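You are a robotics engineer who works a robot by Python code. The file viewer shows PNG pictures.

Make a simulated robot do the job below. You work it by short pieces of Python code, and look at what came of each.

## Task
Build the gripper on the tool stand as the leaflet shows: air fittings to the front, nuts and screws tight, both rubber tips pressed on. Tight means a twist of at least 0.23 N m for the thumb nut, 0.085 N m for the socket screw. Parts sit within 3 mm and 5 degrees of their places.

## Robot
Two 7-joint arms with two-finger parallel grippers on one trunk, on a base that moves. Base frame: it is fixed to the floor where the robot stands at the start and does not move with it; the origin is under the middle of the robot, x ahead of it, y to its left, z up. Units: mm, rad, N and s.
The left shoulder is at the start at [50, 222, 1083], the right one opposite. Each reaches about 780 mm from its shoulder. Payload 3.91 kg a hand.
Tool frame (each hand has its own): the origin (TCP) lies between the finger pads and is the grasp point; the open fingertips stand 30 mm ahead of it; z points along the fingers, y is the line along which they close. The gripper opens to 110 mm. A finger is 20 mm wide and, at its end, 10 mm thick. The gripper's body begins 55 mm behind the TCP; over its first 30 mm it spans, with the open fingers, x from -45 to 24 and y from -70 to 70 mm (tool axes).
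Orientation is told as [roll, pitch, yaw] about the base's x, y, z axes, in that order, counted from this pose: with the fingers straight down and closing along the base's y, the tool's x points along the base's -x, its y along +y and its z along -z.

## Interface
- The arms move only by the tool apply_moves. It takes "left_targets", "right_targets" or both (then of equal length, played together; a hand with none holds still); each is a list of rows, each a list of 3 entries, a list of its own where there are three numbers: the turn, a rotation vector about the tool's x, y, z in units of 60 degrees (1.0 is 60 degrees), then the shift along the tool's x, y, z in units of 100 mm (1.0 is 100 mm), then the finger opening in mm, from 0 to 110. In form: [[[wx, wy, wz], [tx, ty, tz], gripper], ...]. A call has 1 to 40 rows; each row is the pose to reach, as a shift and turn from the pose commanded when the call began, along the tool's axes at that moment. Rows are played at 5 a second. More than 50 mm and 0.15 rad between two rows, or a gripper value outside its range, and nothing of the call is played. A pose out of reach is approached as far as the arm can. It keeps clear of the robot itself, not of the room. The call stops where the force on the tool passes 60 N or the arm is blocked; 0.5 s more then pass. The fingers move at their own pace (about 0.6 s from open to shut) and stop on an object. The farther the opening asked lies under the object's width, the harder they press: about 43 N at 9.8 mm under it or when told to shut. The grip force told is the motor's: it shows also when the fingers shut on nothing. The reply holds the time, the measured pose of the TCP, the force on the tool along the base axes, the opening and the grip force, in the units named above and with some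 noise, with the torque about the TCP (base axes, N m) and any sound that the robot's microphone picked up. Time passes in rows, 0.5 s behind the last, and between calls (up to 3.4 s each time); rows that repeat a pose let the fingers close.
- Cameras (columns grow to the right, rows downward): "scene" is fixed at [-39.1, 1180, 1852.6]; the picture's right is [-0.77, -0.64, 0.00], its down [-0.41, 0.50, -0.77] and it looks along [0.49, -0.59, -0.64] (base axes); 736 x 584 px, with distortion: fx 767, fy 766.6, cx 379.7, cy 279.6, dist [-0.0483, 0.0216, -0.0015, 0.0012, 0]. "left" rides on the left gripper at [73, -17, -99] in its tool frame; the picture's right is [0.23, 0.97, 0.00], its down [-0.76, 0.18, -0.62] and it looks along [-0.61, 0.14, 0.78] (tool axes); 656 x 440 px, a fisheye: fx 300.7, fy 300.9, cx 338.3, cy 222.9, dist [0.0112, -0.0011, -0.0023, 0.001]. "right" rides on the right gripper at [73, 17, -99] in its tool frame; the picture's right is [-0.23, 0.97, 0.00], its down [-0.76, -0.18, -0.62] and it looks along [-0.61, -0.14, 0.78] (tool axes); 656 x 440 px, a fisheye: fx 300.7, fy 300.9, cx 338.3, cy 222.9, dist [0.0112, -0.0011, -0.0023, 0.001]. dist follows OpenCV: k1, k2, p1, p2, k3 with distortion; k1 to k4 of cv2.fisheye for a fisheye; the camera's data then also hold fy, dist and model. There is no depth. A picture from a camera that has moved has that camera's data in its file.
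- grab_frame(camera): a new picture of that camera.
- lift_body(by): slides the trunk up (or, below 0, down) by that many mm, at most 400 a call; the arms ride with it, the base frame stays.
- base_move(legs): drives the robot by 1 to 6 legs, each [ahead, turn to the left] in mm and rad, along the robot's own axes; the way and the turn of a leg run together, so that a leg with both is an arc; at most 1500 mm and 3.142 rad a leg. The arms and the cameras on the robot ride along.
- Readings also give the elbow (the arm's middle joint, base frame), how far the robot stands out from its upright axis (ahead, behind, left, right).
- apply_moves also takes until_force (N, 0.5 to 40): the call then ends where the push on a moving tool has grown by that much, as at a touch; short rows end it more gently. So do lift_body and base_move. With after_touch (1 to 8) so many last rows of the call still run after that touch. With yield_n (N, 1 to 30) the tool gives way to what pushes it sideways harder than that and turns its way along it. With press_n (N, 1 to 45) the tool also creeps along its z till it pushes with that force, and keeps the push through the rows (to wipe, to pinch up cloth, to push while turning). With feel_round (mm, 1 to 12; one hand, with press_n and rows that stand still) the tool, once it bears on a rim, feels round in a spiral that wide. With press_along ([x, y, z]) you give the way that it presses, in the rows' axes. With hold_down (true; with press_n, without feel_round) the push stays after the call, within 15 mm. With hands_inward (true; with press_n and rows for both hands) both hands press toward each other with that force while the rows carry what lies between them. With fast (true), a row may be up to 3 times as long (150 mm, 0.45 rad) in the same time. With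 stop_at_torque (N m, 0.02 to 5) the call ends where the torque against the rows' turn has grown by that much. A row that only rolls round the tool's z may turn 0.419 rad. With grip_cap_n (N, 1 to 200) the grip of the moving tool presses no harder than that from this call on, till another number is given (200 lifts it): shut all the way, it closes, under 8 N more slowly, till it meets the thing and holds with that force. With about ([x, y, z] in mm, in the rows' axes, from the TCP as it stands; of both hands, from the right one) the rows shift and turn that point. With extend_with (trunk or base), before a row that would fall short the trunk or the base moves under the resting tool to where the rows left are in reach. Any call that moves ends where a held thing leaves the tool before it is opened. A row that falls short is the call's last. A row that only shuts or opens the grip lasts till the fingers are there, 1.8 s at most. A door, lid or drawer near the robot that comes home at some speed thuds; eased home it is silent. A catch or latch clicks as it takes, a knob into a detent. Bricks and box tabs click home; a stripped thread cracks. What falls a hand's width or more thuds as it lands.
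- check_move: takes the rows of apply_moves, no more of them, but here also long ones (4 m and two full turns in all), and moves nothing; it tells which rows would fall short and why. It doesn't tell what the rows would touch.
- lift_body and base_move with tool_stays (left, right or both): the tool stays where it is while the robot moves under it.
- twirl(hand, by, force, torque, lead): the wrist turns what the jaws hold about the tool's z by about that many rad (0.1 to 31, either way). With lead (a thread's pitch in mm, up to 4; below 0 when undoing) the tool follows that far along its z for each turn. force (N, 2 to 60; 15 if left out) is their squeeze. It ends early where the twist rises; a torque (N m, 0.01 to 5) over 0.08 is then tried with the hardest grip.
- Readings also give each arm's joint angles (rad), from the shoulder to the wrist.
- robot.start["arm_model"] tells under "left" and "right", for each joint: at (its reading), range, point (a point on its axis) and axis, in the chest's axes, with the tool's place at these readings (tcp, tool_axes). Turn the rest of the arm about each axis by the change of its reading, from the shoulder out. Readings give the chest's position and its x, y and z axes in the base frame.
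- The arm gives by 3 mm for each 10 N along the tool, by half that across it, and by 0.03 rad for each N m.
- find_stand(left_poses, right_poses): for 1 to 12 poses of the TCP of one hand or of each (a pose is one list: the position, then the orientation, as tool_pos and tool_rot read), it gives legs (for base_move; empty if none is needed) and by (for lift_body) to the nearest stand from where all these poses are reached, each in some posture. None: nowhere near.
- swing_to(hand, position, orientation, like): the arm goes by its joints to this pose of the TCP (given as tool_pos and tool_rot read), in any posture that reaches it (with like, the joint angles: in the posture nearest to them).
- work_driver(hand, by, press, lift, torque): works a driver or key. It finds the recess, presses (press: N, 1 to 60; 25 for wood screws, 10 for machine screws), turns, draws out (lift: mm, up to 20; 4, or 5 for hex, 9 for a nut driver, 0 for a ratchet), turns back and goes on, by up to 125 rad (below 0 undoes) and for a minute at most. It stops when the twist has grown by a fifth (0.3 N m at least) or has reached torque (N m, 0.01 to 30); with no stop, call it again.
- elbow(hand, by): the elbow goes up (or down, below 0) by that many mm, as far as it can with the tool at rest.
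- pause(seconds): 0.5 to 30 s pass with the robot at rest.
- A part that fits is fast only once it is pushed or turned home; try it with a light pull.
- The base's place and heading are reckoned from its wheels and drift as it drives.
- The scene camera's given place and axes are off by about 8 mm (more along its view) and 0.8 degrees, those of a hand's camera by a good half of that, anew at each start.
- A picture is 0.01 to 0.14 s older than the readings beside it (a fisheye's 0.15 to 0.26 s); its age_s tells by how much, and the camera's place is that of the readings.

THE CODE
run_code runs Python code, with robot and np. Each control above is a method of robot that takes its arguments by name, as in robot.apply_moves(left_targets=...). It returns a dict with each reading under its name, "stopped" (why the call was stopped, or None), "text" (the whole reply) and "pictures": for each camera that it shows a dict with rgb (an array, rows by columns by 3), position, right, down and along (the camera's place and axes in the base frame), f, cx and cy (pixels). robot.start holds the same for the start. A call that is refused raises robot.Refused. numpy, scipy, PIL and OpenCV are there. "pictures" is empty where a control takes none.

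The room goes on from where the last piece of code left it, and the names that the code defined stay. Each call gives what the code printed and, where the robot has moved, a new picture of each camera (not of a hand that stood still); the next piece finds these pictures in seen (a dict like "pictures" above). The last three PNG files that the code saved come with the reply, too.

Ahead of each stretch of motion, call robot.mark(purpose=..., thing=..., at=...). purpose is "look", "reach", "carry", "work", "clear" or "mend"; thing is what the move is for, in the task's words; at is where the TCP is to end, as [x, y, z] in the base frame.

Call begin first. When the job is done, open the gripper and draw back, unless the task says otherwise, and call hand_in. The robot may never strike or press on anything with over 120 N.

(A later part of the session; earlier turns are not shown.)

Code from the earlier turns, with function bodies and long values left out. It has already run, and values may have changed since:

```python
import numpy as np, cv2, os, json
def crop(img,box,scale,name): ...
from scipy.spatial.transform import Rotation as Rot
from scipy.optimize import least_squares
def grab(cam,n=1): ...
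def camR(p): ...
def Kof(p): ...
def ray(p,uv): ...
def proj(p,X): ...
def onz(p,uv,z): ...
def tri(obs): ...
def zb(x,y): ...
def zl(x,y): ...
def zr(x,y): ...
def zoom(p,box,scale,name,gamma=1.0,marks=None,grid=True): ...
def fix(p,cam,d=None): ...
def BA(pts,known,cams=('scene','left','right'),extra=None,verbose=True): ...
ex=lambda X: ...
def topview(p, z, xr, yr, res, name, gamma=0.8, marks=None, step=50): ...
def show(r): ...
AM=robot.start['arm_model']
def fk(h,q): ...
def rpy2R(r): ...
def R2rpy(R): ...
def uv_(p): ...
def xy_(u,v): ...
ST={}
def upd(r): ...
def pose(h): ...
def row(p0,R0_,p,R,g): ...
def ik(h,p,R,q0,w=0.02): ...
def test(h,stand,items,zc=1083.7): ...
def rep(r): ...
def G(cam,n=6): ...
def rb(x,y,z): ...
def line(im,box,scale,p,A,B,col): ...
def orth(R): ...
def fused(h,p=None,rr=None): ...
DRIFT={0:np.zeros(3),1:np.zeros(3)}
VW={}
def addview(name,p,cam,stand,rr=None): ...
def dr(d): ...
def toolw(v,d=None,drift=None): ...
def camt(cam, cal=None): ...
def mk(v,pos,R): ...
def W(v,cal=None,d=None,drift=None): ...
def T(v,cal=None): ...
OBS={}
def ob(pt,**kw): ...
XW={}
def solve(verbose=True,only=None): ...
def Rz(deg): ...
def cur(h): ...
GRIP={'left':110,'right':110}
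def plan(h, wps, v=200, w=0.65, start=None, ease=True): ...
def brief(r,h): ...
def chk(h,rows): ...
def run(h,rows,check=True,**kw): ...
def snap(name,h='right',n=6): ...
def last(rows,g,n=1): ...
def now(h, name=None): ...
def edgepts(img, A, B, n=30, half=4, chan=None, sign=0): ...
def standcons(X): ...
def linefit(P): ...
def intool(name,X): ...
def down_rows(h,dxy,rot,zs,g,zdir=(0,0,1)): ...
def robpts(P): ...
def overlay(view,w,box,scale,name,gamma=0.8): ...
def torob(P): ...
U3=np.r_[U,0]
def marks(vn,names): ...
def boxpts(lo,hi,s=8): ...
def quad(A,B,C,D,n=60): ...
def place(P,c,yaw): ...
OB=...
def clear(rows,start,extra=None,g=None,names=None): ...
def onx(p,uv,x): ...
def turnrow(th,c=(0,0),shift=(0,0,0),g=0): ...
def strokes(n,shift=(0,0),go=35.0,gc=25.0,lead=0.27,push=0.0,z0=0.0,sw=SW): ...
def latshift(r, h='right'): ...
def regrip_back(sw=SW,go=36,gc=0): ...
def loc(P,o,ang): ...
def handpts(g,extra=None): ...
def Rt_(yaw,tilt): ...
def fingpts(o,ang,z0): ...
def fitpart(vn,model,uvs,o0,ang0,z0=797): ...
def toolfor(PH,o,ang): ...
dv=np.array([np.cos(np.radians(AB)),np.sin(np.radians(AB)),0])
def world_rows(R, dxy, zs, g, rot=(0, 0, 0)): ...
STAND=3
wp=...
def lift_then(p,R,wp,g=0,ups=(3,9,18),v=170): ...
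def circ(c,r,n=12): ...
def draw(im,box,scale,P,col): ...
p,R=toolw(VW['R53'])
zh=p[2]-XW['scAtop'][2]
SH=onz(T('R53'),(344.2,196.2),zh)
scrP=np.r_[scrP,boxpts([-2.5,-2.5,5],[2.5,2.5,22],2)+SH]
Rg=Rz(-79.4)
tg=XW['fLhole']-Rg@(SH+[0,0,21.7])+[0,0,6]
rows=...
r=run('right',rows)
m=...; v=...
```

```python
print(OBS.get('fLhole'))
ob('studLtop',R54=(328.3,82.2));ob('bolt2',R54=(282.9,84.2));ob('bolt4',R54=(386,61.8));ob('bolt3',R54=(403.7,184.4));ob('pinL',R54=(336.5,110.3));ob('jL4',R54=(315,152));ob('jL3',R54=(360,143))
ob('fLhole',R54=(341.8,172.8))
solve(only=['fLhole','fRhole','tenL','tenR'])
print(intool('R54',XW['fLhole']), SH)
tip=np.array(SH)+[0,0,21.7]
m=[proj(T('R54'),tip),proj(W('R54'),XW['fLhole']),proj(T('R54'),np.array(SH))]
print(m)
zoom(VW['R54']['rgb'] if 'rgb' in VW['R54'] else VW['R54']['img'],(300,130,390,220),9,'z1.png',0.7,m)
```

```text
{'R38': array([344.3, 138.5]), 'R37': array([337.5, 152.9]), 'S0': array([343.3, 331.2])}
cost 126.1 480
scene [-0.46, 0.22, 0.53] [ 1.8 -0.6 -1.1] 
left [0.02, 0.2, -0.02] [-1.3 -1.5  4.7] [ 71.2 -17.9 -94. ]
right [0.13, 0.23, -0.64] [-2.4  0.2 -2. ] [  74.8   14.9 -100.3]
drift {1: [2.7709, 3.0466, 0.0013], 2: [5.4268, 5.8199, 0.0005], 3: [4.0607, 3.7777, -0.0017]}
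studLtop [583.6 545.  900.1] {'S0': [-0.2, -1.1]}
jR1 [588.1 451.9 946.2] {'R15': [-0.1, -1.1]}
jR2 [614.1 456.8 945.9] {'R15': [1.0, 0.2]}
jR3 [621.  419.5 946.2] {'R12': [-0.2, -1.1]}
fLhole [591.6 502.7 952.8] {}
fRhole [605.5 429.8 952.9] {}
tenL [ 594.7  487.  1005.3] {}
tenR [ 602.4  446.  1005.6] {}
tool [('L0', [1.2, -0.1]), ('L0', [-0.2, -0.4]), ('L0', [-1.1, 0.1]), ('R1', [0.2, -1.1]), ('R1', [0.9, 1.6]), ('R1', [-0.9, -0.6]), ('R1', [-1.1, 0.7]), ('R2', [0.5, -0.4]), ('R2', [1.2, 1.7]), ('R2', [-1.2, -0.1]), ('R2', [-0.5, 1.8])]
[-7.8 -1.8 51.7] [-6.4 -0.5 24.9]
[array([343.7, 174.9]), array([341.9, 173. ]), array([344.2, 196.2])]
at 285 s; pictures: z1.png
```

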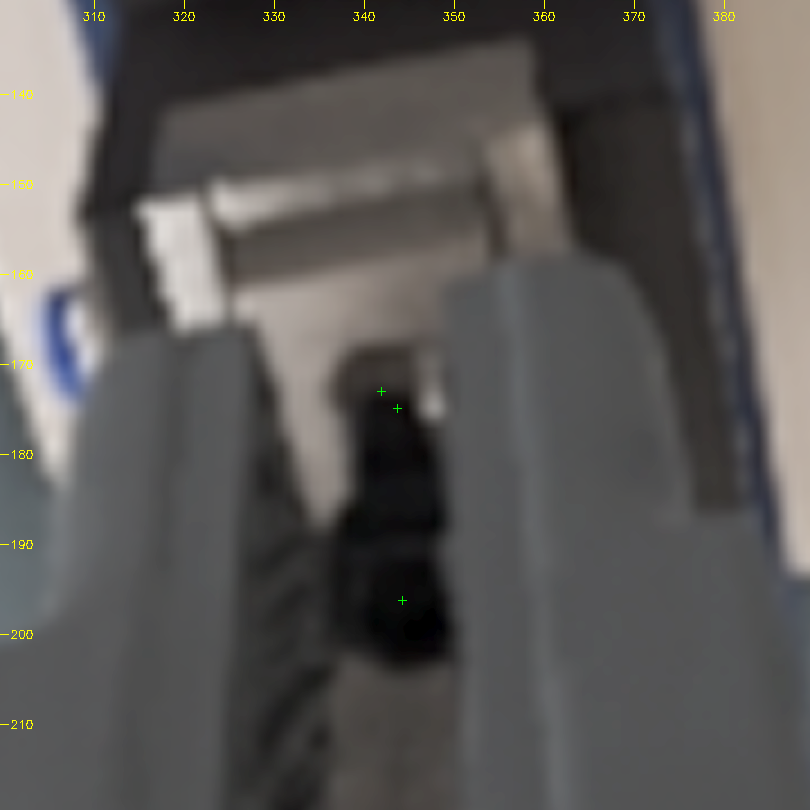

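```python
p,R=cur('right')
robot.mark(purpose='carry',thing='second socket screw',at=[float(x) for x in (ST['right_tool_pos'][0]-0.8,ST['right_tool_pos'][1]-1.4,987.3)])
zs=[1.5,3]+list(np.arange(3.8,19.1,0.8))
rows=down_rows('right',(-1.2,-1.0),(0,0,0),zs,0)
r=run('right',rows,check=False,until_force=3)
v=snap('R55')
zoom(v['rgb'],(300,130,390,220),9,'z1.png',0.7)
```

```text
t 290.2 stop stopped in row 21 (right hand): the force on the tool changed by as much as was asked; the commanded pose now lies on the row's line, as far along as the tool got | world [590.8 508.6 988.9] rpy [-0.02, -0.16, -79.32] F [0.3, -0.4, 0.5] Tq [0.0, 0.0, 0.03] w 8.7 42.5 q [1.398, 0.087, -1.489, 1.208, -1.754, 1.574, 0.063] chest z 1232.3
   > right joints allow a turn about the tool's z of: [2.967, -2.967]
   > stops so far: 1
   > stopped in row 21 (right hand): the force on the tool changed by as much as was asked; the commanded pose now lies on the row's line, as far along as the tool got
at 290 s; pictures: scene, right, z1.png
```

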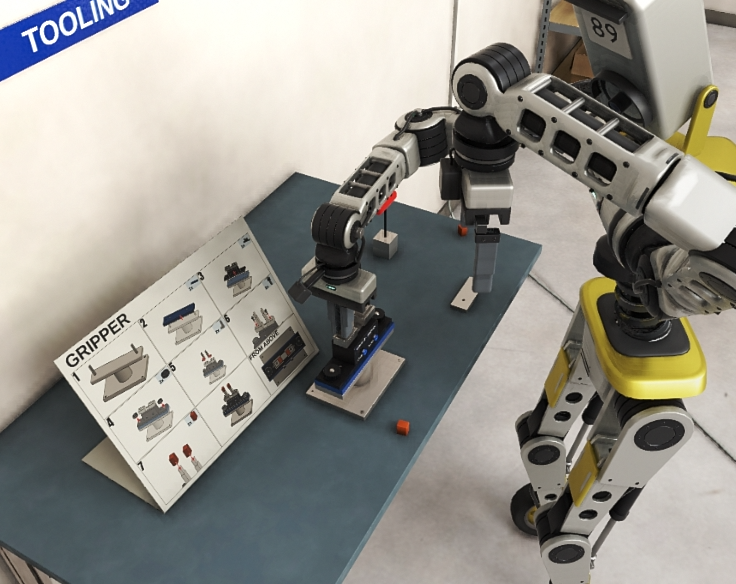

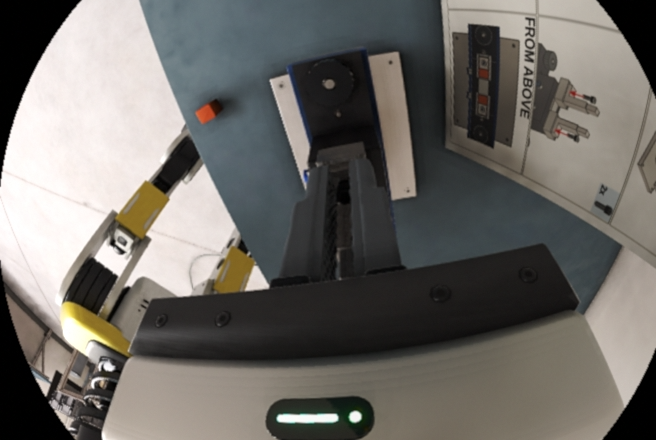

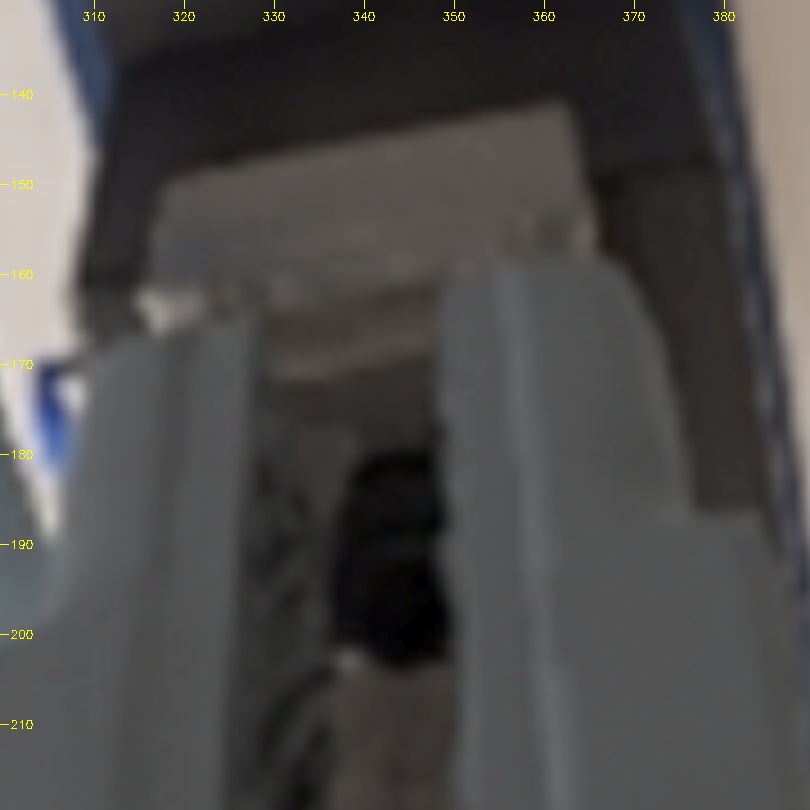

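```python
K0=np.array([795.4,138.2,922])
for n,v in VW.items():
    w=W(n); c=w['position'] if isinstance(w,dict) and 'position' in w else None
    try:
        uv=proj(w,K0)
    except Exception as e:
        print(n,e); continue
    H,Wd=v['rgb'].shape[:2]
    if 0<uv[0]<Wd and 0<uv[1]<H:
        pos=w['position'] if isinstance(w,dict) else w[0]
        print(n,uv,'dist',np.linalg.norm(K0-pos).round(), pos, v['rgb'][int(uv[1]),int(uv[0])])
print(list(XW.keys()))
```

```text
S0 [384.6 205.7] dist 1628.0 [ -40.7 1179.2 1853.8] [197  39  34]
L0 [237.  305.8] dist 662.0 [ 247.2  230.1 1282.4] [34 33 33]
R0 [504.4 285.1] dist 625.0 [ 316.4  -86.  1255.2] [51 50 50]
L1 [  7.2 138.5] dist 755.0 [ 219.6  467.2 1282.9] [5 0 0]
R1 [159.6 196. ] dist 479.0 [ 478.9  272.  1255.7] [189  26  24]
R2 [461.6 403.5] dist 268.0 [556.1  38.  989.2] [99 91 78]
R4 [519.1 374.1] dist 471.0 [ 548.8  517.7 1052.1] [105  98  87]
R5 [489.  395.7] dist 457.0 [ 601.   535.4 1037.7] [114 107  94]
R6 [495.1 419.9] dist 450.0 [601.7 537.1 997.3] [111 104  91]
R7 [263.4 110.6] dist 193.0 [ 737.8  181.9 1100.7] [200  46  43]
R10 [483.7 386.9] dist 469.0 [ 600.4  543.7 1052.8] [108 102  89]
R11 [489.4 404.4] dist 461.0 [ 599.5  542.5 1024.7] [110 103  91]
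R12 [480.6 367.2] dist 477.0 [ 599.   541.2 1085.5] [106 101  89]
R15 [333.3 403.7] dist 405.0 [ 563.7  448.1 1042.5] [21 27 20]
R16 [332.4 415.6] dist 400.0 [ 564.9  448.3 1025.3] [251 251 250]
R17 [654.2 280.5] dist 352.0 [ 663.3  447.5 1024.4] [127  20  18]
R21 [369.2 419.2] dist 397.0 [ 574.2  453.6 1018.8] [43 45 37]
R22 [373.9 419.2] dist 397.0 [ 575.9  454.1 1018.7] [44 43 36]
R23 [402.5 415.7] dist 396.0 [ 583.2  458.4 1018.7] [144 136 127]
R24 [424.4 412.9] dist 394.0 [ 589.6  460.4 1018.3] [132 125 114]
R27 [290.4 426.7] dist 549.0 [ 536.3  607.3 1039.6] [44 55 45]
R28 [291.3 436. ] dist 542.0 [ 536.   603.7 1023.1] [45 44 40]
R30 [464.3 425.2] dist 537.0 [ 579.9  620.7 1018.7] [107 100  88]
R31 [464.3 425.2] dist 537.0 [ 579.9  620.7 1018.7] [113 106  93]
R32 [631.8 343.8] dist 509.0 [ 625.8  607.8 1018.4] [78 12 10]
R33 [566.4 339.6] dist 540.0 [ 612.9  617.  1091.5] [130 123 108]
R34 [141.6 428.2] dist 296.0 [ 859.1  415.5 1001.9] [199 192 181]
R36 [485.7 425.2] dist 479.0 [ 603.5  532.3 1114.4] [138 129 118]
R37 [489.1 431.1] dist 474.0 [ 600.8  530.8 1103.2] [142 134 121]
R38 [479.  397.6] dist 502.0 [ 600.3  532.1 1165.4] [142 133 122]
L3 [46.5 84.9] dist 814.0 [ 271.9  511.  1422.2] [37 37 37]
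R45 [192.8 431.1] dist 304.0 [494.8 129.1 965.5] [162 153 141]
R52 [520.  419.8] dist 292.0 [508.2 166.  964.5] [145 136 126]
R54 [472.7 366.4] dist 525.0 [ 592.8  587.2 1104.8] [107 101  90]
R55 [475.7 374.3] dist 519.0 [ 591.6  585.3 1088.9] [107 101  89]
['studLbot', 'studLtop', 'tablecorner', 'screwA', 'screwB', 'holeFar', 'holeNear', 'studRtop', 'studRbot', 'basecorner', 'leafcorner', 'keyhole', 'kb1', 'kb2', 'kb3', 'nutfar', 'backcorner', 'bodyhole', 'flc1', 'f1top', 'f1hole', 'f2top', 'f2hole', 'pock1', 'bolt1', 'bolt2', 'hold1', 'hold2', 'hold3', 'hold4', 'scAtop', 'scBtop', 'bolt3', 'bolt4', 'bodyhole2', 'bodypin', 'pock2', 'nutnear', 'fit1', 'fit2', 'jawA', 'jawB', 'hR', 'hL', 'pinL', 'jR1', 'jR2', 'jR3', 'jR4', 'jL1', 'jL3', 'jL4', 'fLhole', 'fRhole', 'tenL', 'tenR', 'pinR']
at 290 s; pictures: none, as the robot has not moved
```

```python
zoom(VW['R7']['rgb'],(190,30,370,200),5,'z1.png',0.8,[proj(W('R7'),XW['keyhole'])])
zoom(VW['R1']['rgb'],(125,165,205,245),10,'z2.png',0.8,[proj(W('R1'),XW['keyhole'])])
zoom(VW['S0']['rgb'],(345,180,425,265),10,'z3.png',0.8,[proj(W('S0'),XW['keyhole'])])
print(OBS['keyhole'],XW['keyhole'],[ (k,XW[k]) for k in ('kb1','kb2','kb3')])
```

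```text
{'S0': array([384.8, 236.2]), 'R1': array([180.8, 169.7]), 'L1': array([ 31.8, 122. ]), 'R7': array([285.2,  83. ])} [795.  138.5 842.7] [('kb1', array([770.5, 154.4, 841.3])), ('kb2', array([778.5, 114. , 841.4])), ('kb3', array([808.9, 163.6, 843.5]))]
at 290 s; pictures: z1.png, z2.png, z3.png
```

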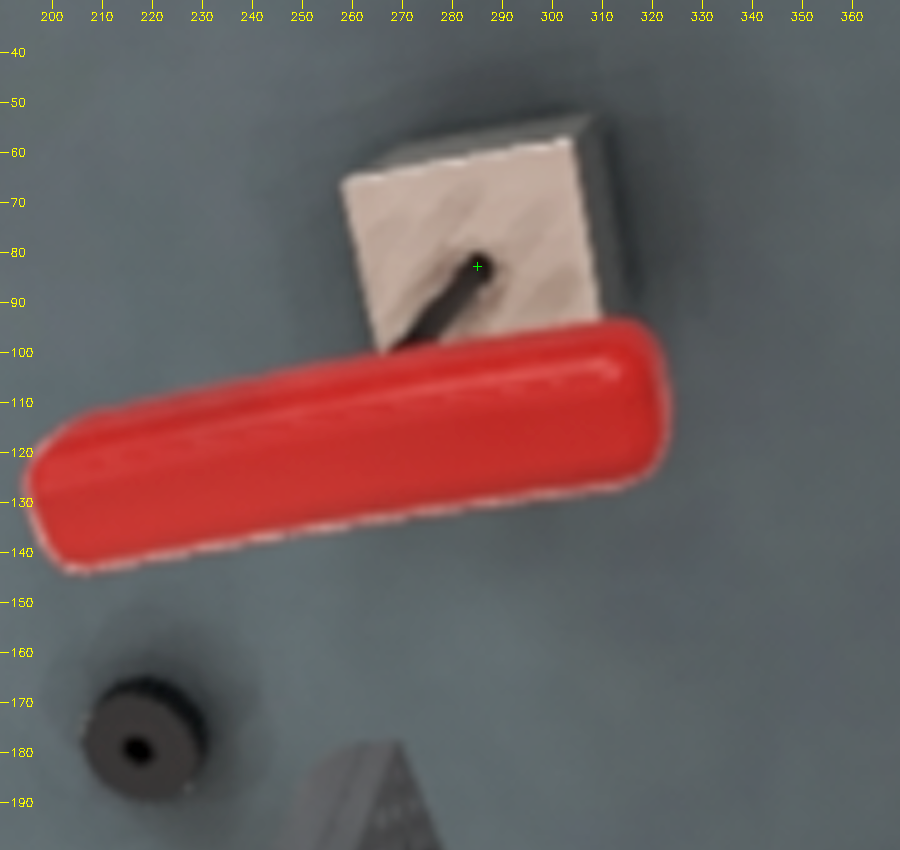

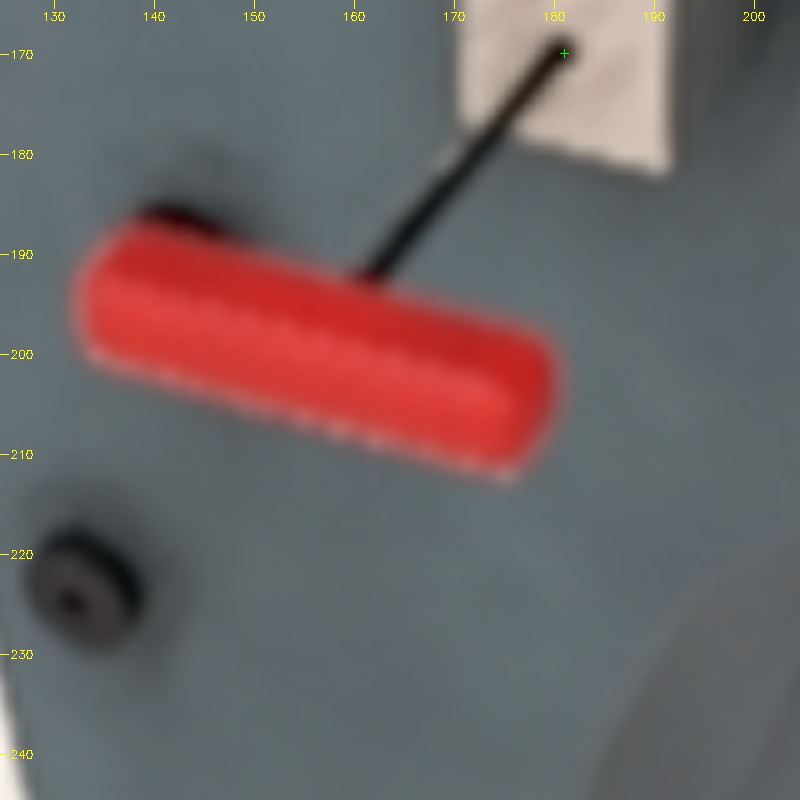

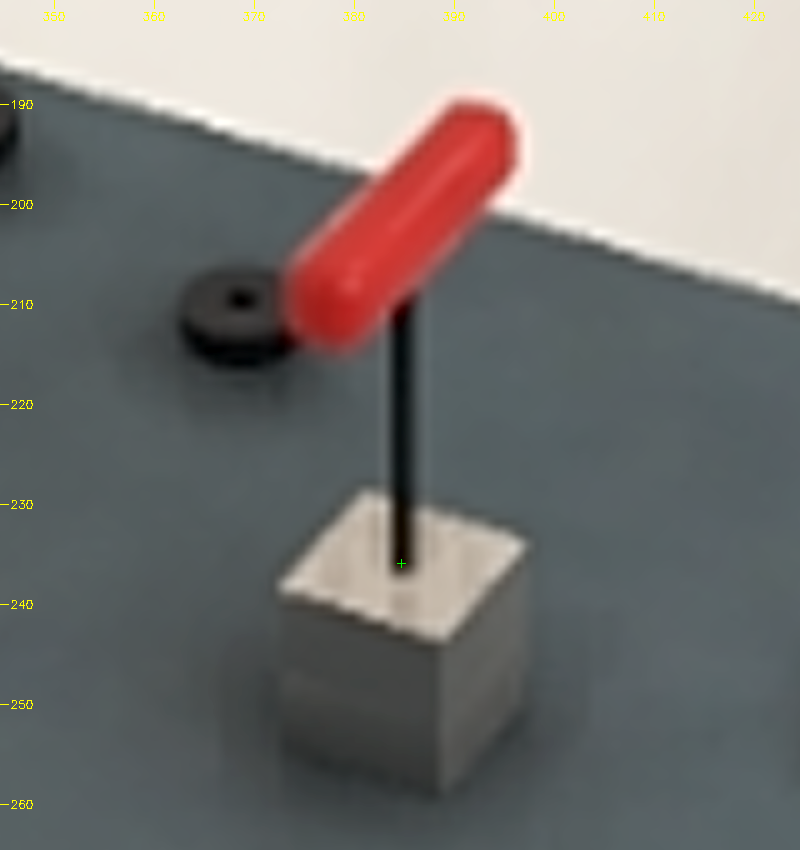

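```python
print(W('R7').keys())
```

```text
dict_keys(['f', 'fy', 'cx', 'cy', 'dist', 'model', 'rgb', 'position', 'right', 'down', 'along'])
at 290 s; pictures: none, as the robot has not moved
```

```python
from scipy import ndimage
def redcontour(vn,seed,box=90,up=4,thr=None,img=None):
    im=(VW[vn]['rgb'] if img is None else img).astype(np.float32)
    u0,v0=int(seed[0]),int(seed[1]); x0=max(0,u0-box);y0=max(0,v0-box)
    sub=im[y0:v0+box,x0:u0+box]
    red=sub[...,0]-0.5*(sub[...,1]+sub[...,2])
    big=cv2.resize(red,None,fx=up,fy=up,interpolation=cv2.INTER_CUBIC)
    sv=np.median(red[v0-y0-1:v0-y0+2,u0-x0-1:u0-x0+2])
    m=big>(thr if thr else 0.45*sv)
    lab,n=ndimage.label(m); l=lab[int((seed[1]-y0+0.5)*up),int((seed[0]-x0+0.5)*up)]
    mm=ndimage.binary_fill_holes(lab==l)
    c=max(cv2.findContours(mm.astype(np.uint8),cv2.RETR_EXTERNAL,cv2.CHAIN_APPROX_NONE)[0],key=len)[:,0,:].astype(float)
    return (c+0.5)/up-0.5+[x0,y0]
def hullres(w,corners,r,uvs):
    # signed distance (mm) of rays from the rounded convex hull of corners
    o=np.array(w['position']); D=ray(w,uvs); out=[]
    for d in D:
        a=np.cross(d,[0.3,0.5,0.81]);a/=np.linalg.norm(a);b=np.cross(d,a)
        P=((corners-o)@np.array([a,b]).T).astype(np.float32)
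        h=cv2.convexHull(P*100)
        out.append(-cv2.pointPolygonTest(h,(0.,0.),True)/100-r)
    return np.array(out)
def boxc(c,hs,yaw,tilt=(0,0)):
    s=np.array([[i,j,k] for i in(-1,1) for j in(-1,1) for k in(-1,1)])*np.array(hs)
    return s@(Rot.from_euler('z',yaw,degrees=True).as_matrix()@Rot.from_euler('xy',tilt,degrees=True).as_matrix()).T+np.array(c)
CK={'R7':redcontour('R7',(260,118)),'R1':redcontour('R1',(157,200)),'S0':redcontour('S0',(385,202))}
CK={k:c[::max(1,len(c)//50)] for k,c in CK.items()}
def fk(x):
    cs=boxc(x[:3],np.abs(x[3:6]),x[6])
    return np.concatenate([hullres(W(k),cs,x[7],c)/np.linalg.norm(W(k)['position']-x[:3])*W(k)['f'] for k,c in CK.items()])
o=least_squares(fk,[795,138,930,35,4,4,101,5],diff_step=None,x_scale=1,loss='soft_l1',jac=lambda x:np.array([(fk(x+e*0.05)-fk(x-e*0.05))/0.1 for e in np.eye(8)]).T)
print(o.x.round(2).tolist(),np.std(o.fun), 'full size',2*(np.abs(o.x[3:6])+o.x[7]))
KEY=o.x.copy()
```

```text
[797.96, 135.45, 929.07, 33.4, 2.55, 2.83, 100.9, 6.62] 0.3330207780614024 full size [80.  18.3 18.9]
at 290 s; pictures: none, as the robot has not moved
```

```python
def darkline(vn,a,b,half=5,n=12,img=None,bright=False):
    im=(VW[vn]['rgb'] if img is None else img).astype(np.float32).mean(2)
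    a=np.array(a,float);b=np.array(b,float);d=(b-a)/np.linalg.norm(b-a);nn=np.array([-d[1],d[0]])
    out=[];ws=[]
    for s in np.linspace(0,1,n):
        c=a+(b-a)*s; t=np.arange(-half,half+0.01,0.1); P=c+t[:,None]*nn
        g=ndimage.map_coordinates(im,[P[:,1],P[:,0]],order=3)
        if bright: g=-g
        i=np.argmin(np.where(np.abs(t)<half*0.6,g,1e9)); lo=g[i]
        l=i
        while l>0 and g[l]<(lo+g[:8].mean())/2: l-=1
        r_=i
        while r_<len(t)-1 and g[r_]<(lo+g[-8:].mean())/2: r_+=1
        out.append(c+nn*(t[l]+t[r_])/2); ws.append(t[r_]-t[l])
    return np.array(out),np.array(ws)
SL={'R7':darkline('R7',(282.5,86),(273,96),7),'R1':darkline('R1',(179,172),(163.5,190),3.5),'S0':darkline('S0',(384.8,234),(385,212),3.5)}
for k,(P,ws) in SL.items(): print(k,ws.round(1),np.median(ws)*np.linalg.norm(W(k)['position']-[796,137,870])/W(k)['f'])
def lineres(w,A,B,P):
    o=np.array(w['position']); n=np.cross(A-o,B-o); n/=np.linalg.norm(n); return ray(w,P)@n*w['f']
def fl(x):
    A=np.array([x[0],x[1],842.]);B=np.array([x[2],x[3],929.])
    return np.concatenate([lineres(W(k),A,B,P) for k,(P,ws) in SL.items()])
o=least_squares(fl,[795,138,797,136]); print(o.x.round(2).tolist(),o.fun.round(1))
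```

```text
R7 [6.4 6.5 6.3 5.9 6.  6.1 6.3 6.3 6.3 6.1 5.9 5. ] 4.99166716909012
R1 [2.7 2.7 2.7 2.4 2.5 2.3 2.3 2.6 2.7 2.7 2.8 2.8] 4.6444768820841285
S0 [2.4 2.4 2.3 2.3 2.3 2.3 2.3 2.3 2.2 2.3 2.3 2.4] 4.976481483990079
[796.34, 137.91, 795.52, 136.73] [ 0.3 -0.3 -0.4 -0.4 -0.4 -0.2 -0.  -0.   0.  -0.  -0.1  0.1  0.4  0.3  0.2  0.3  0.  -0.1 -0.2  0.   0.1  0.1  0.1 -0.   0.4  0.4  0.2  0.3  0.2  0.2  0.2
  0.1  0.1  0.  -0.  -0.1]
at 290 s; pictures: none, as the robot has not moved
```

```python
print(XW['backcorner'],XW['tablecorner'],(XW['backcorner']-[797,136,797])@U3, dv)
v=VW['R7']; m=[proj(T('R7'),[10,s*55,z]) for s in (-1,1) for z in (30,15,0,-15,-30)]
print(ST['right_gripper_width'])
for n in ('R7','R1','R2'):
    print(n,[k for k in VW[n].keys()])
zoom(VW['R1']['rgb'],(160,120,560,330),2.4,'z1.png',0.6,[proj(T('R1'),[10,s*55,z]) for s in (-1,1) for z in (30,15,0,-15,-30)])
p,R=cur('right')
KC=np.array([797,136.3,929.])
Rk=Rz(100.9-180)
op=[[[0,0,0],[0,0,0],22]]
wp=[(p+dv*3+[0,0,14],R,22),(p+dv*8+[0,0,50],R,24),(np.array([615,470,1085.]),R,30),(np.array([740,250,1060.]),Rk,42),(KC+[0,0,62],Rk,45)]
GRIP['right']=22
rows=op+plan('right',wp,v=200)
GRIP['right']=0
print(len(rows),chk('right',rows))
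clear(rows,(p,R))
```

```text
[1179.2   22.1  797.5] [ 536.9 -102.5  797.4] 353.49028780701286 [-0.2  1.   0. ]
8.7
R7 ['position', 'right', 'down', 'along', 'f', 'cx', 'cy', 'fy', 'dist', 'model', 'age_s', 'rgb', 'cam', 'stand', 'name', 'd', 'tool', 'grip']
R1 ['position', 'right', 'down', 'along', 'f', 'cx', 'cy', 'fy', 'dist', 'model', 'age_s', 'rgb', 'cam', 'tool', 'grip', 'stand', 'name', 'd']
R2 ['position', 'right', 'down', 'along', 'f', 'cx', 'cy', 'fy', 'dist', 'model', 'age_s', 'rgb', 'cam', 'stand', 'name', 'd', 'tool', 'grip']
Traceback (most recent call last):
  File "code106", line 7, in <module>
    p,R=cur('right')
        ~~~^^^^^^^^^
  File "code16", line 8, in cur
    t,R=fused(h); A,b=dr(DRIFT[STAND]); return A@t+b,A@R
        ~~~~~^^^
  File "code15", line 9, in fused
    t,R,_=fk(h,rr[h+'_joint angles']);A=orth(np.array(rr['chest axes']).T)
          ~~^^^^^^^^^^^^^^^^^^^^^^^^^
TypeError: fk() takes 1 positional argument but 2 were given
at 290 s; pictures: z1.png
```

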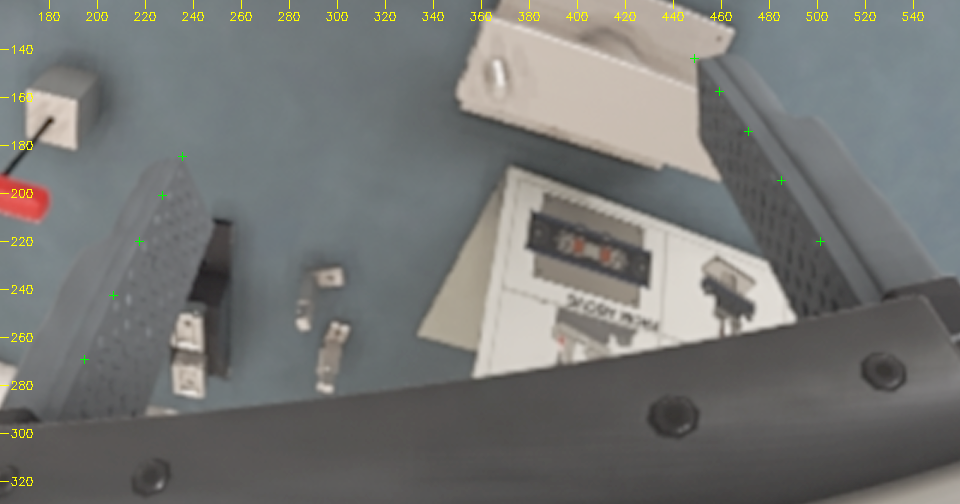

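```python
import linecache,re
found=[]
for k in list(linecache.cache.keys()):
    if k.startswith('code'):
        src=''.join(linecache.getlines(k))
        for nm in ('fk','fl','CK','SL','KEY','KC','boxc','K0','op'):
            if re.search(r'(^|\n)(def '+nm+r'\(|'+nm+r'\s*=)',src): found.append((k,nm))
print(found)
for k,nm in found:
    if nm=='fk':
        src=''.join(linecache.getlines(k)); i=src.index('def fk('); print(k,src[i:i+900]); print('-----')
```

```text
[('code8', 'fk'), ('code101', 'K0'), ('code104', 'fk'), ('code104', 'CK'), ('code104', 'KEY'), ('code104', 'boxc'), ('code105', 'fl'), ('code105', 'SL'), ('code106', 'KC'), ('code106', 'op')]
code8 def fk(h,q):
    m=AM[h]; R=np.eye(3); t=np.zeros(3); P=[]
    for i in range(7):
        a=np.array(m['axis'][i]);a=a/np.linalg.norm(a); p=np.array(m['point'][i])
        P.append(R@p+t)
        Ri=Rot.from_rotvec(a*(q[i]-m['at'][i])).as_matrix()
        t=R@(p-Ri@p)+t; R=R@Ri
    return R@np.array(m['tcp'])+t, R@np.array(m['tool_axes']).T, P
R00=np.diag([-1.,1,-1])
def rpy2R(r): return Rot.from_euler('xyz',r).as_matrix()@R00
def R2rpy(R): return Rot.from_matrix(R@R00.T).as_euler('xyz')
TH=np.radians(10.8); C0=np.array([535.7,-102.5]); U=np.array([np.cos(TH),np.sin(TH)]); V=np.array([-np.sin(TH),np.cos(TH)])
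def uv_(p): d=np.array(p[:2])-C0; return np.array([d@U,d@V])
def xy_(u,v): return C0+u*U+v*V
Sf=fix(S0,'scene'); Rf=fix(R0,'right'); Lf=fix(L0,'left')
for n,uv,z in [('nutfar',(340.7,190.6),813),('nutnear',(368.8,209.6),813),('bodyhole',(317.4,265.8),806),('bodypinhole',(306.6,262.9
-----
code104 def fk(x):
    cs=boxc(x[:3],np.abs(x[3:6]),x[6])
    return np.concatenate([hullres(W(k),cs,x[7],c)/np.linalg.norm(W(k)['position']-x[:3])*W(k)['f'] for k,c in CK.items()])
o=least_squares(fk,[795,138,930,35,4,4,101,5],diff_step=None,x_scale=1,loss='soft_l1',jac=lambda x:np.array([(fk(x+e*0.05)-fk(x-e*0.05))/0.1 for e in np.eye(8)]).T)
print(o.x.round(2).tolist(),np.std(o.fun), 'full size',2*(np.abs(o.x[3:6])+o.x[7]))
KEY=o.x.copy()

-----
at 290 s; pictures: none, as the robot has not moved
```

```python
def fk(h,q):
    m=AM[h]; R=np.eye(3); t=np.zeros(3); P=[]
    for i in range(7):
        a=np.array(m['axis'][i]);a=a/np.linalg.norm(a); p=np.array(m['point'][i])
        P.append(R@p+t)
        Ri=Rot.from_rotvec(a*(q[i]-m['at'][i])).as_matrix()
        t=R@(p-Ri@p)+t; R=R@Ri
    return R@np.array(m['tcp'])+t, R@np.array(m['tool_axes']).T, P
p,R=cur('right'); print(p)
KC=np.array([797,136.3,929.])
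Rk=Rz(100.9-180)
op_=[[[0,0,0],[0,0,0],22]]
wp=[(p+dv*3+[0,0,14],R,22),(p+dv*8+[0,0,50],R,24),(np.array([615,470,1085.]),R,30),(np.array([740,250,1060.]),Rk,42),(KC+[0,0,62],Rk,45)]
GRIP['right']=22
rows=op_+plan('right',wp,v=200)
GRIP['right']=0
print(len(rows),chk('right',rows))
clear(rows,(p,R))
```

```text
[590.8 508.6 988.9]
15 every row is in reach
clearance 15 {'leaflet': (146, 0), 'key': (28, 14), 'stand': (64, 0), 'body': (13, 0), 'nuts': (60, 0), 'fL': (6, 0), 'fR': (41, 0)}
at 290 s; pictures: scene
```

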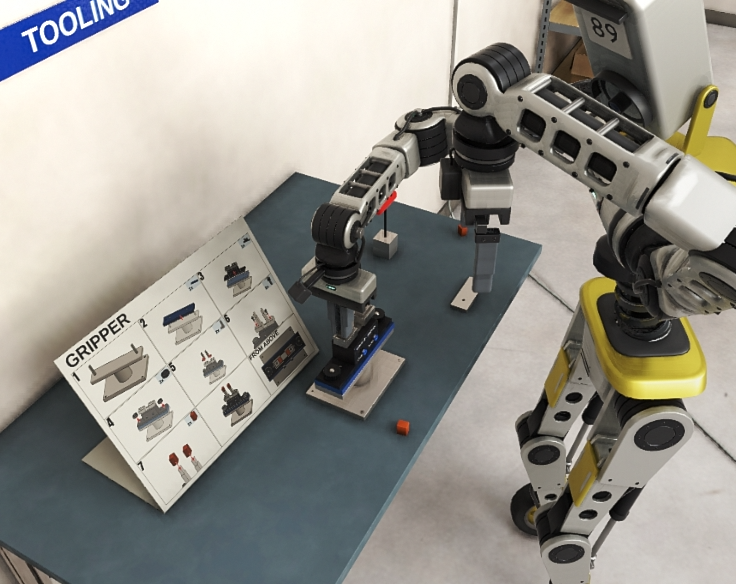

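```python
def tobase(X):
    A,b=dr(DRIFT[STAND]); return [round(float(x),1) for x in A.T@(np.array(X)-b)]
p,R=cur('right')
robot.mark(purpose='clear',thing='second socket screw',at=tobase(p+dv*8+[0,0,62]))
GRIP['right']=22
rows=op_+plan('right',[(p+dv*3+[0,0,14],R,22),(p+dv*8+[0,0,62],R,30)],v=120)
r=run('right',rows,check=False)
v=snap('R56')
robot.mark(purpose='reach',thing='hex key',at=tobase(KC+[0,0,-8]))
p,R=cur('right')
rows=plan('right',[(np.array([620,470,1085.]),R,34),(np.array([740,250,1060.]),Rk,42),(KC+[0,0,62],Rk,45)],v=220)
clear(rows,(p,R))
r=run('right',rows)
v=snap('R57')
zoom(VW['R56']['rgb'],(290,110,400,220),8,'z1.png',0.6)
zoom(VW['R57']['rgb'],(250,80,430,260),5,'z2.png',0.8)
```

```text
t 292.0 stop None | world [ 588.1  514.4 1051.4] rpy [-0.13, -0.12, -79.45] F [-0.2, 0.0, 0.0] Tq [0.0, 0.01, 0.02] w 29.8 0.1 q [1.501, 0.065, -1.429, 1.192, -1.684, 1.674, 0.068] chest z 1232.3
   > right joints allow a turn about the tool's z of: [2.967, -2.967]
   > stops so far: 1
clearance 12 {'leaflet': (145, 4), 'key': (28, 11), 'stand': (135, 0), 'body': (86, 0), 'nuts': (132, 0), 'fL': (26, 0), 'fR': (48, 2)}
t 295.2 stop None | world [796.9 137.1 990.3] rpy [-0.02, 0.12, -78.83] F [0.7, 0.2, 0.9] Tq [0.02, 0.01, 0.03] w 44.7 0.2 q [1.248, 1.319, -1.361, 1.787, -1.67, 1.485, -0.595] chest z 1232.3
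   > right joints allow a turn about the tool's z of: [3.491, -2.269]
   > stops so far: 1
at 295 s; pictures: scene, right, z1.png, z2.png
```

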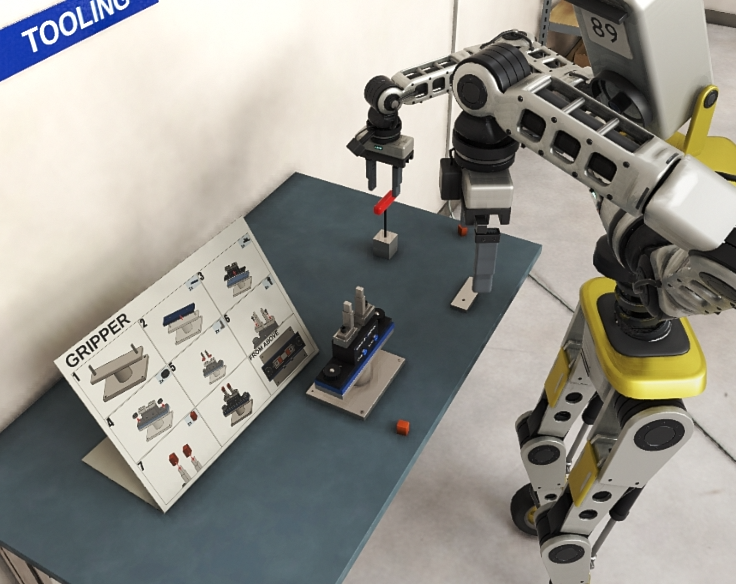

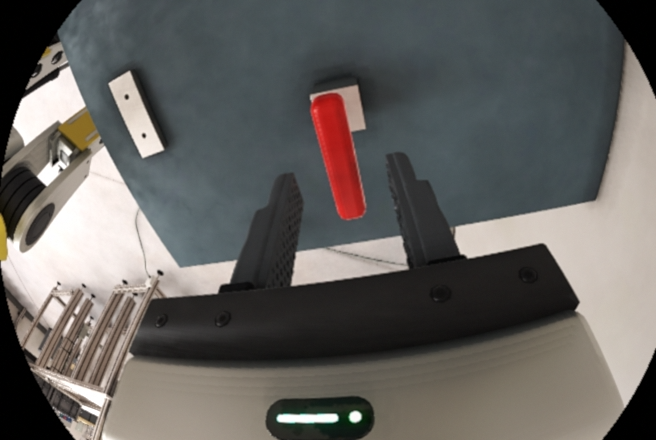

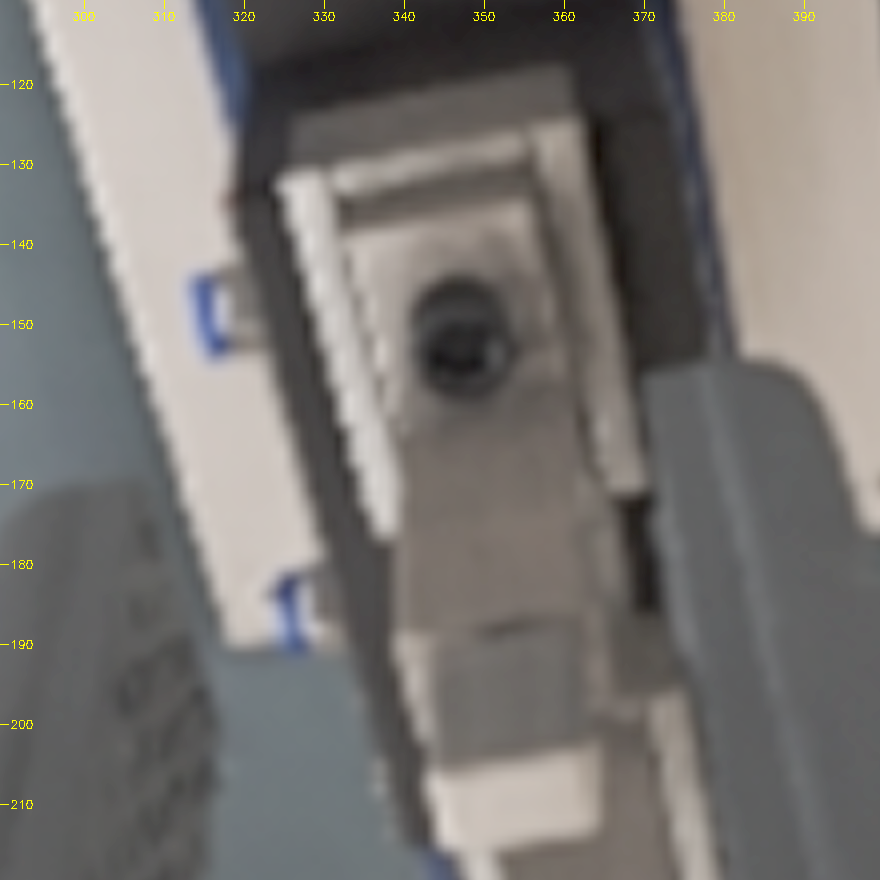

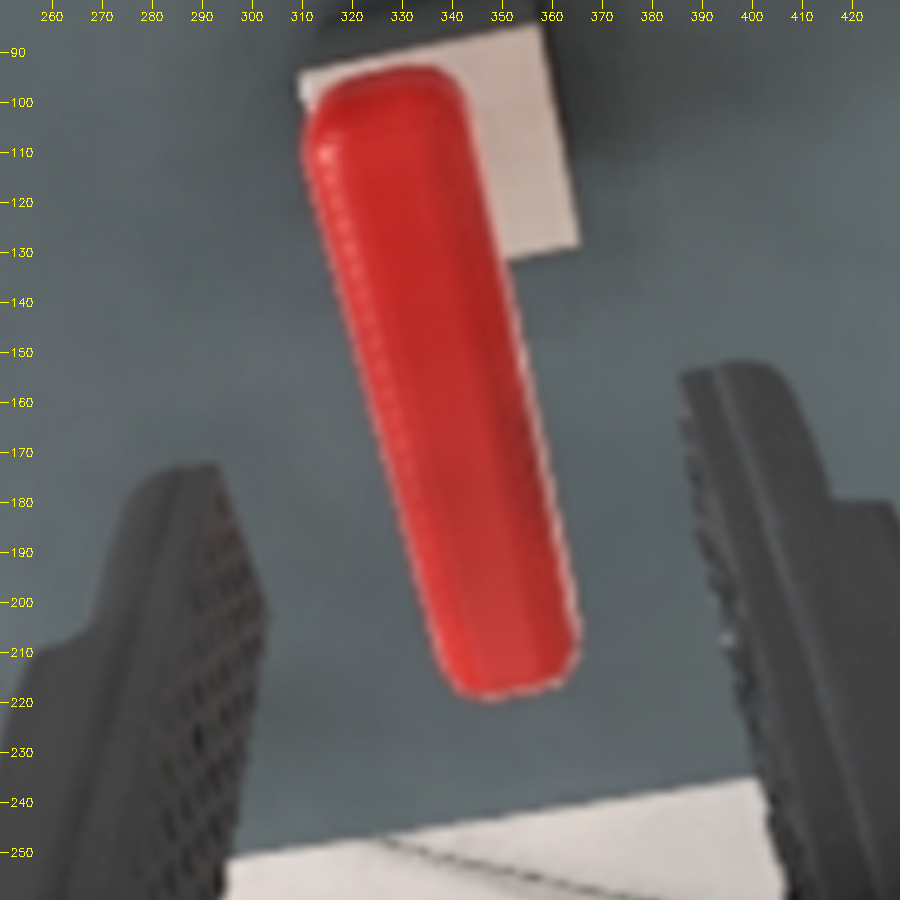

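```python
m=marks('R57',['kb1','kb3','kb2','hold1','hold2','hold3','hold4','tablecorner','backcorner','holeFar','holeNear'])
print({k:OBS[k] for k in ('kb1','kb2','kb3')})
zoom(VW['R57']['rgb'],(95,60,195,170),8,'z1.png',0.8,m)
zoom(VW['R57']['rgb'],(295,65,385,145),10,'z2.png',0.8,m)
m=marks('R56',['studLtop','bolt2','bolt4','bolt3','pinL','jL4','jL3','jL1','tenL','tenR','fLhole','bolt1'])
zoom(VW['R56']['rgb'],(270,40,430,240),5,'z3.png',0.7,m)
```

```text
R57 {'kb1': [308.4, 92.2], 'kb3': [355.0, 80.8], 'kb2': [320.3, 136.2], 'hold1': [142.2, 157.7], 'hold2': [107.5, 83.0], 'hold3': [129.4, 69.7], 'hold4': [164.1, 149.4], 'tablecorner': [179.4, 266.9], 'backcorner': [594.4, 197.9], 'holeFar': [257.3, 177.5], 'holeNear': [152.3, 208.1]}
Traceback (most recent call last):
  File "code110", line 2, in <module>
    print({k:OBS[k] for k in ('kb1','kb2','kb3')})
             ~~~^^^
KeyError: 'kb1'
at 295 s; pictures: none, as the robot has not moved
```

```python
print({k:list(v.keys()) for k,v in OBS.items() if k.startswith(('hold','table','back','key','k'))})
zoom(VW['R57']['rgb'],(95,60,195,170),8,'z1.png',0.8,m)
zoom(VW['R57']['rgb'],(295,65,385,145),10,'z2.png',0.8,m)
m=marks('R56',['studLtop','bolt2','bolt4','bolt3','pinL','jL4','jL3','jL1','tenL','tenR','fLhole','bolt1'])
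zoom(VW['R56']['rgb'],(270,40,430,240),5,'z3.png',0.7,m)
```

```text
{'tablecorner': ['S0', 'L0', 'R0', 'R2'], 'keyhole': ['S0', 'R1', 'L1', 'R7'], 'backcorner': ['S0', 'R1', 'R8', 'R9', 'R13'], 'hold1': ['R2', 'R3', 'S0'], 'hold2': ['R2', 'R3', 'S0', 'R45', 'R46'], 'hold3': ['R2', 'R3', 'S0'], 'hold4': ['R2', 'R3', 'S0']}
R56 {'studLtop': [334.9, 74.2], 'bolt2': [293.7, 78.1], 'bolt4': [383.7, 58.7], 'bolt3': [400.6, 168.4], 'pinL': [341.7, 98.8], 'jL4': [325.6, 129.1], 'jL3': [362.1, 121.9], 'jL1': [370.7, 168.7], 'tenL': [354.5, 205.9], 'tenR': [365.7, 255.2], 'fLhole': [347.2, 145.8], 'bolt1': [324.3, 182.6]}
at 295 s; pictures: z1.png, z2.png, z3.png
```

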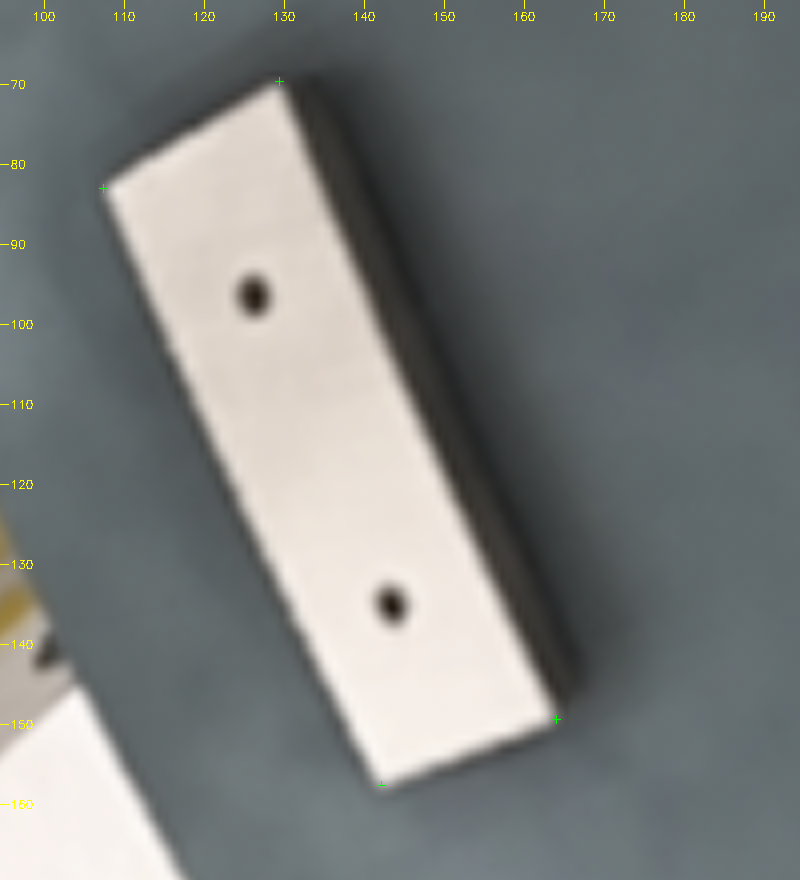

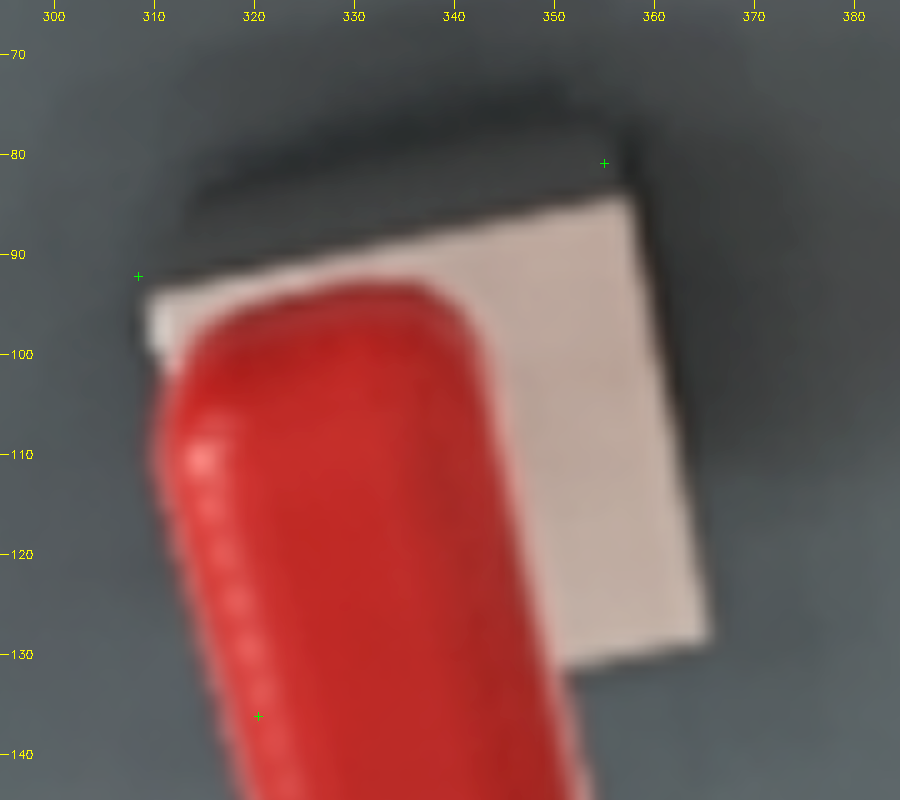

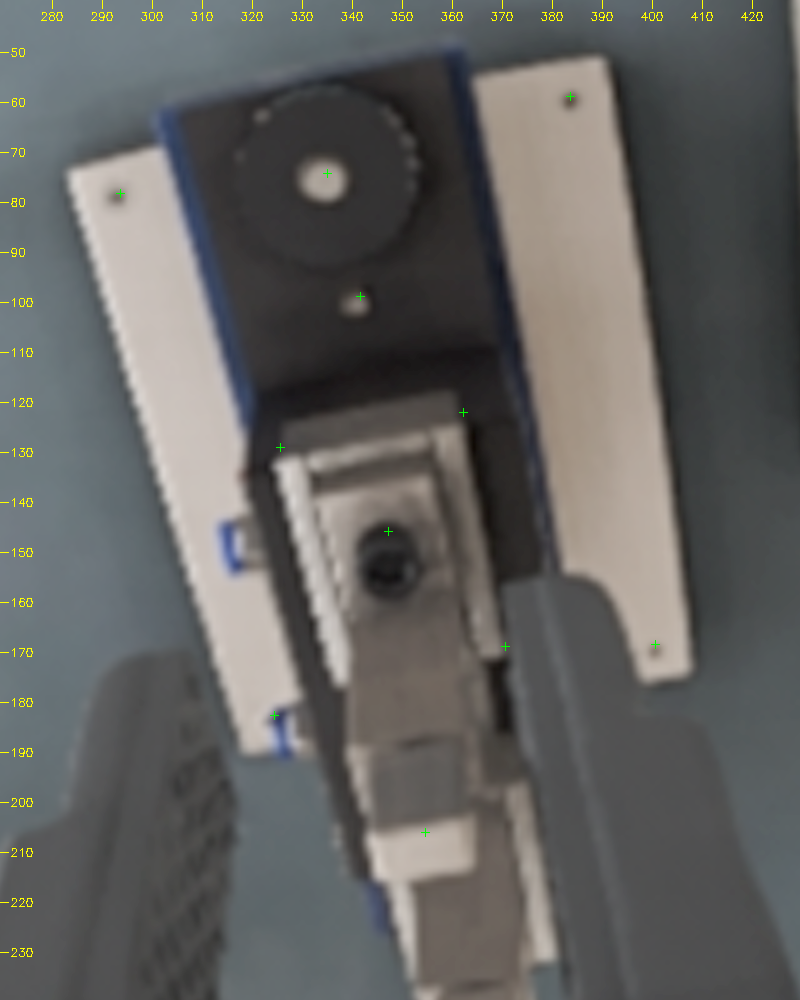

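```python
ob('hold1',R57=(142.0,158.4));ob('hold2',R57=(107.4,83.0));ob('hold3',R57=(129.4,69.6));ob('hold4',R57=(164.2,149.5))
ob('studLtop',R56=(334.2,75.7));ob('bolt2',R56=(292.9,78.8));ob('bolt4',R56=(383.5,59.8));ob('bolt3',R56=(400.5,169.5));ob('pinL',R56=(340.7,100.3));ob('jL4',R56=(324.5,131.5));ob('jL3',R56=(362,124.3));ob('jL1',R56=(370,171.3));ob('tenL',R56=(354,209.5))
for n,uv in (('bkA',(309.2,93.9)),('bkB',(357.6,84.3)),('bkC',(365.6,128.9))):
    XW[n]=onz(W('R57'),np.array(uv),842.5); ob(n,R57=uv)
XW['bkD']=XW['bkA']+XW['bkC']-XW['bkB']
for vn in ('R7','R1','S0'): marks(vn,['bkA','bkB','bkC','bkD'])
zoom(VW['R1']['rgb'],(160,140,215,195),14,'z2.png',0.8,marks('R1',['bkA','bkB','bkC','bkD']))
```

```text
R7 {'bkA': [303.1, 56.3], 'bkB': [309.9, 101.3], 'bkC': [265.3, 107.5], 'bkD': [256.2, 64.1]}
R1 {'bkA': [191.2, 161.7], 'bkB': [190.3, 181.9], 'bkC': [170.0, 176.6], 'bkD': [170.0, 156.5]}
S0 {'bkA': [389.0, 243.3], 'bkB': [372.6, 237.9], 'bkC': [381.6, 228.1], 'bkD': [397.8, 233.4]}
R1 {'bkA': [191.2, 161.7], 'bkB': [190.3, 181.9], 'bkC': [170.0, 176.6], 'bkD': [170.0, 156.5]}
at 295 s; pictures: z2.png
```

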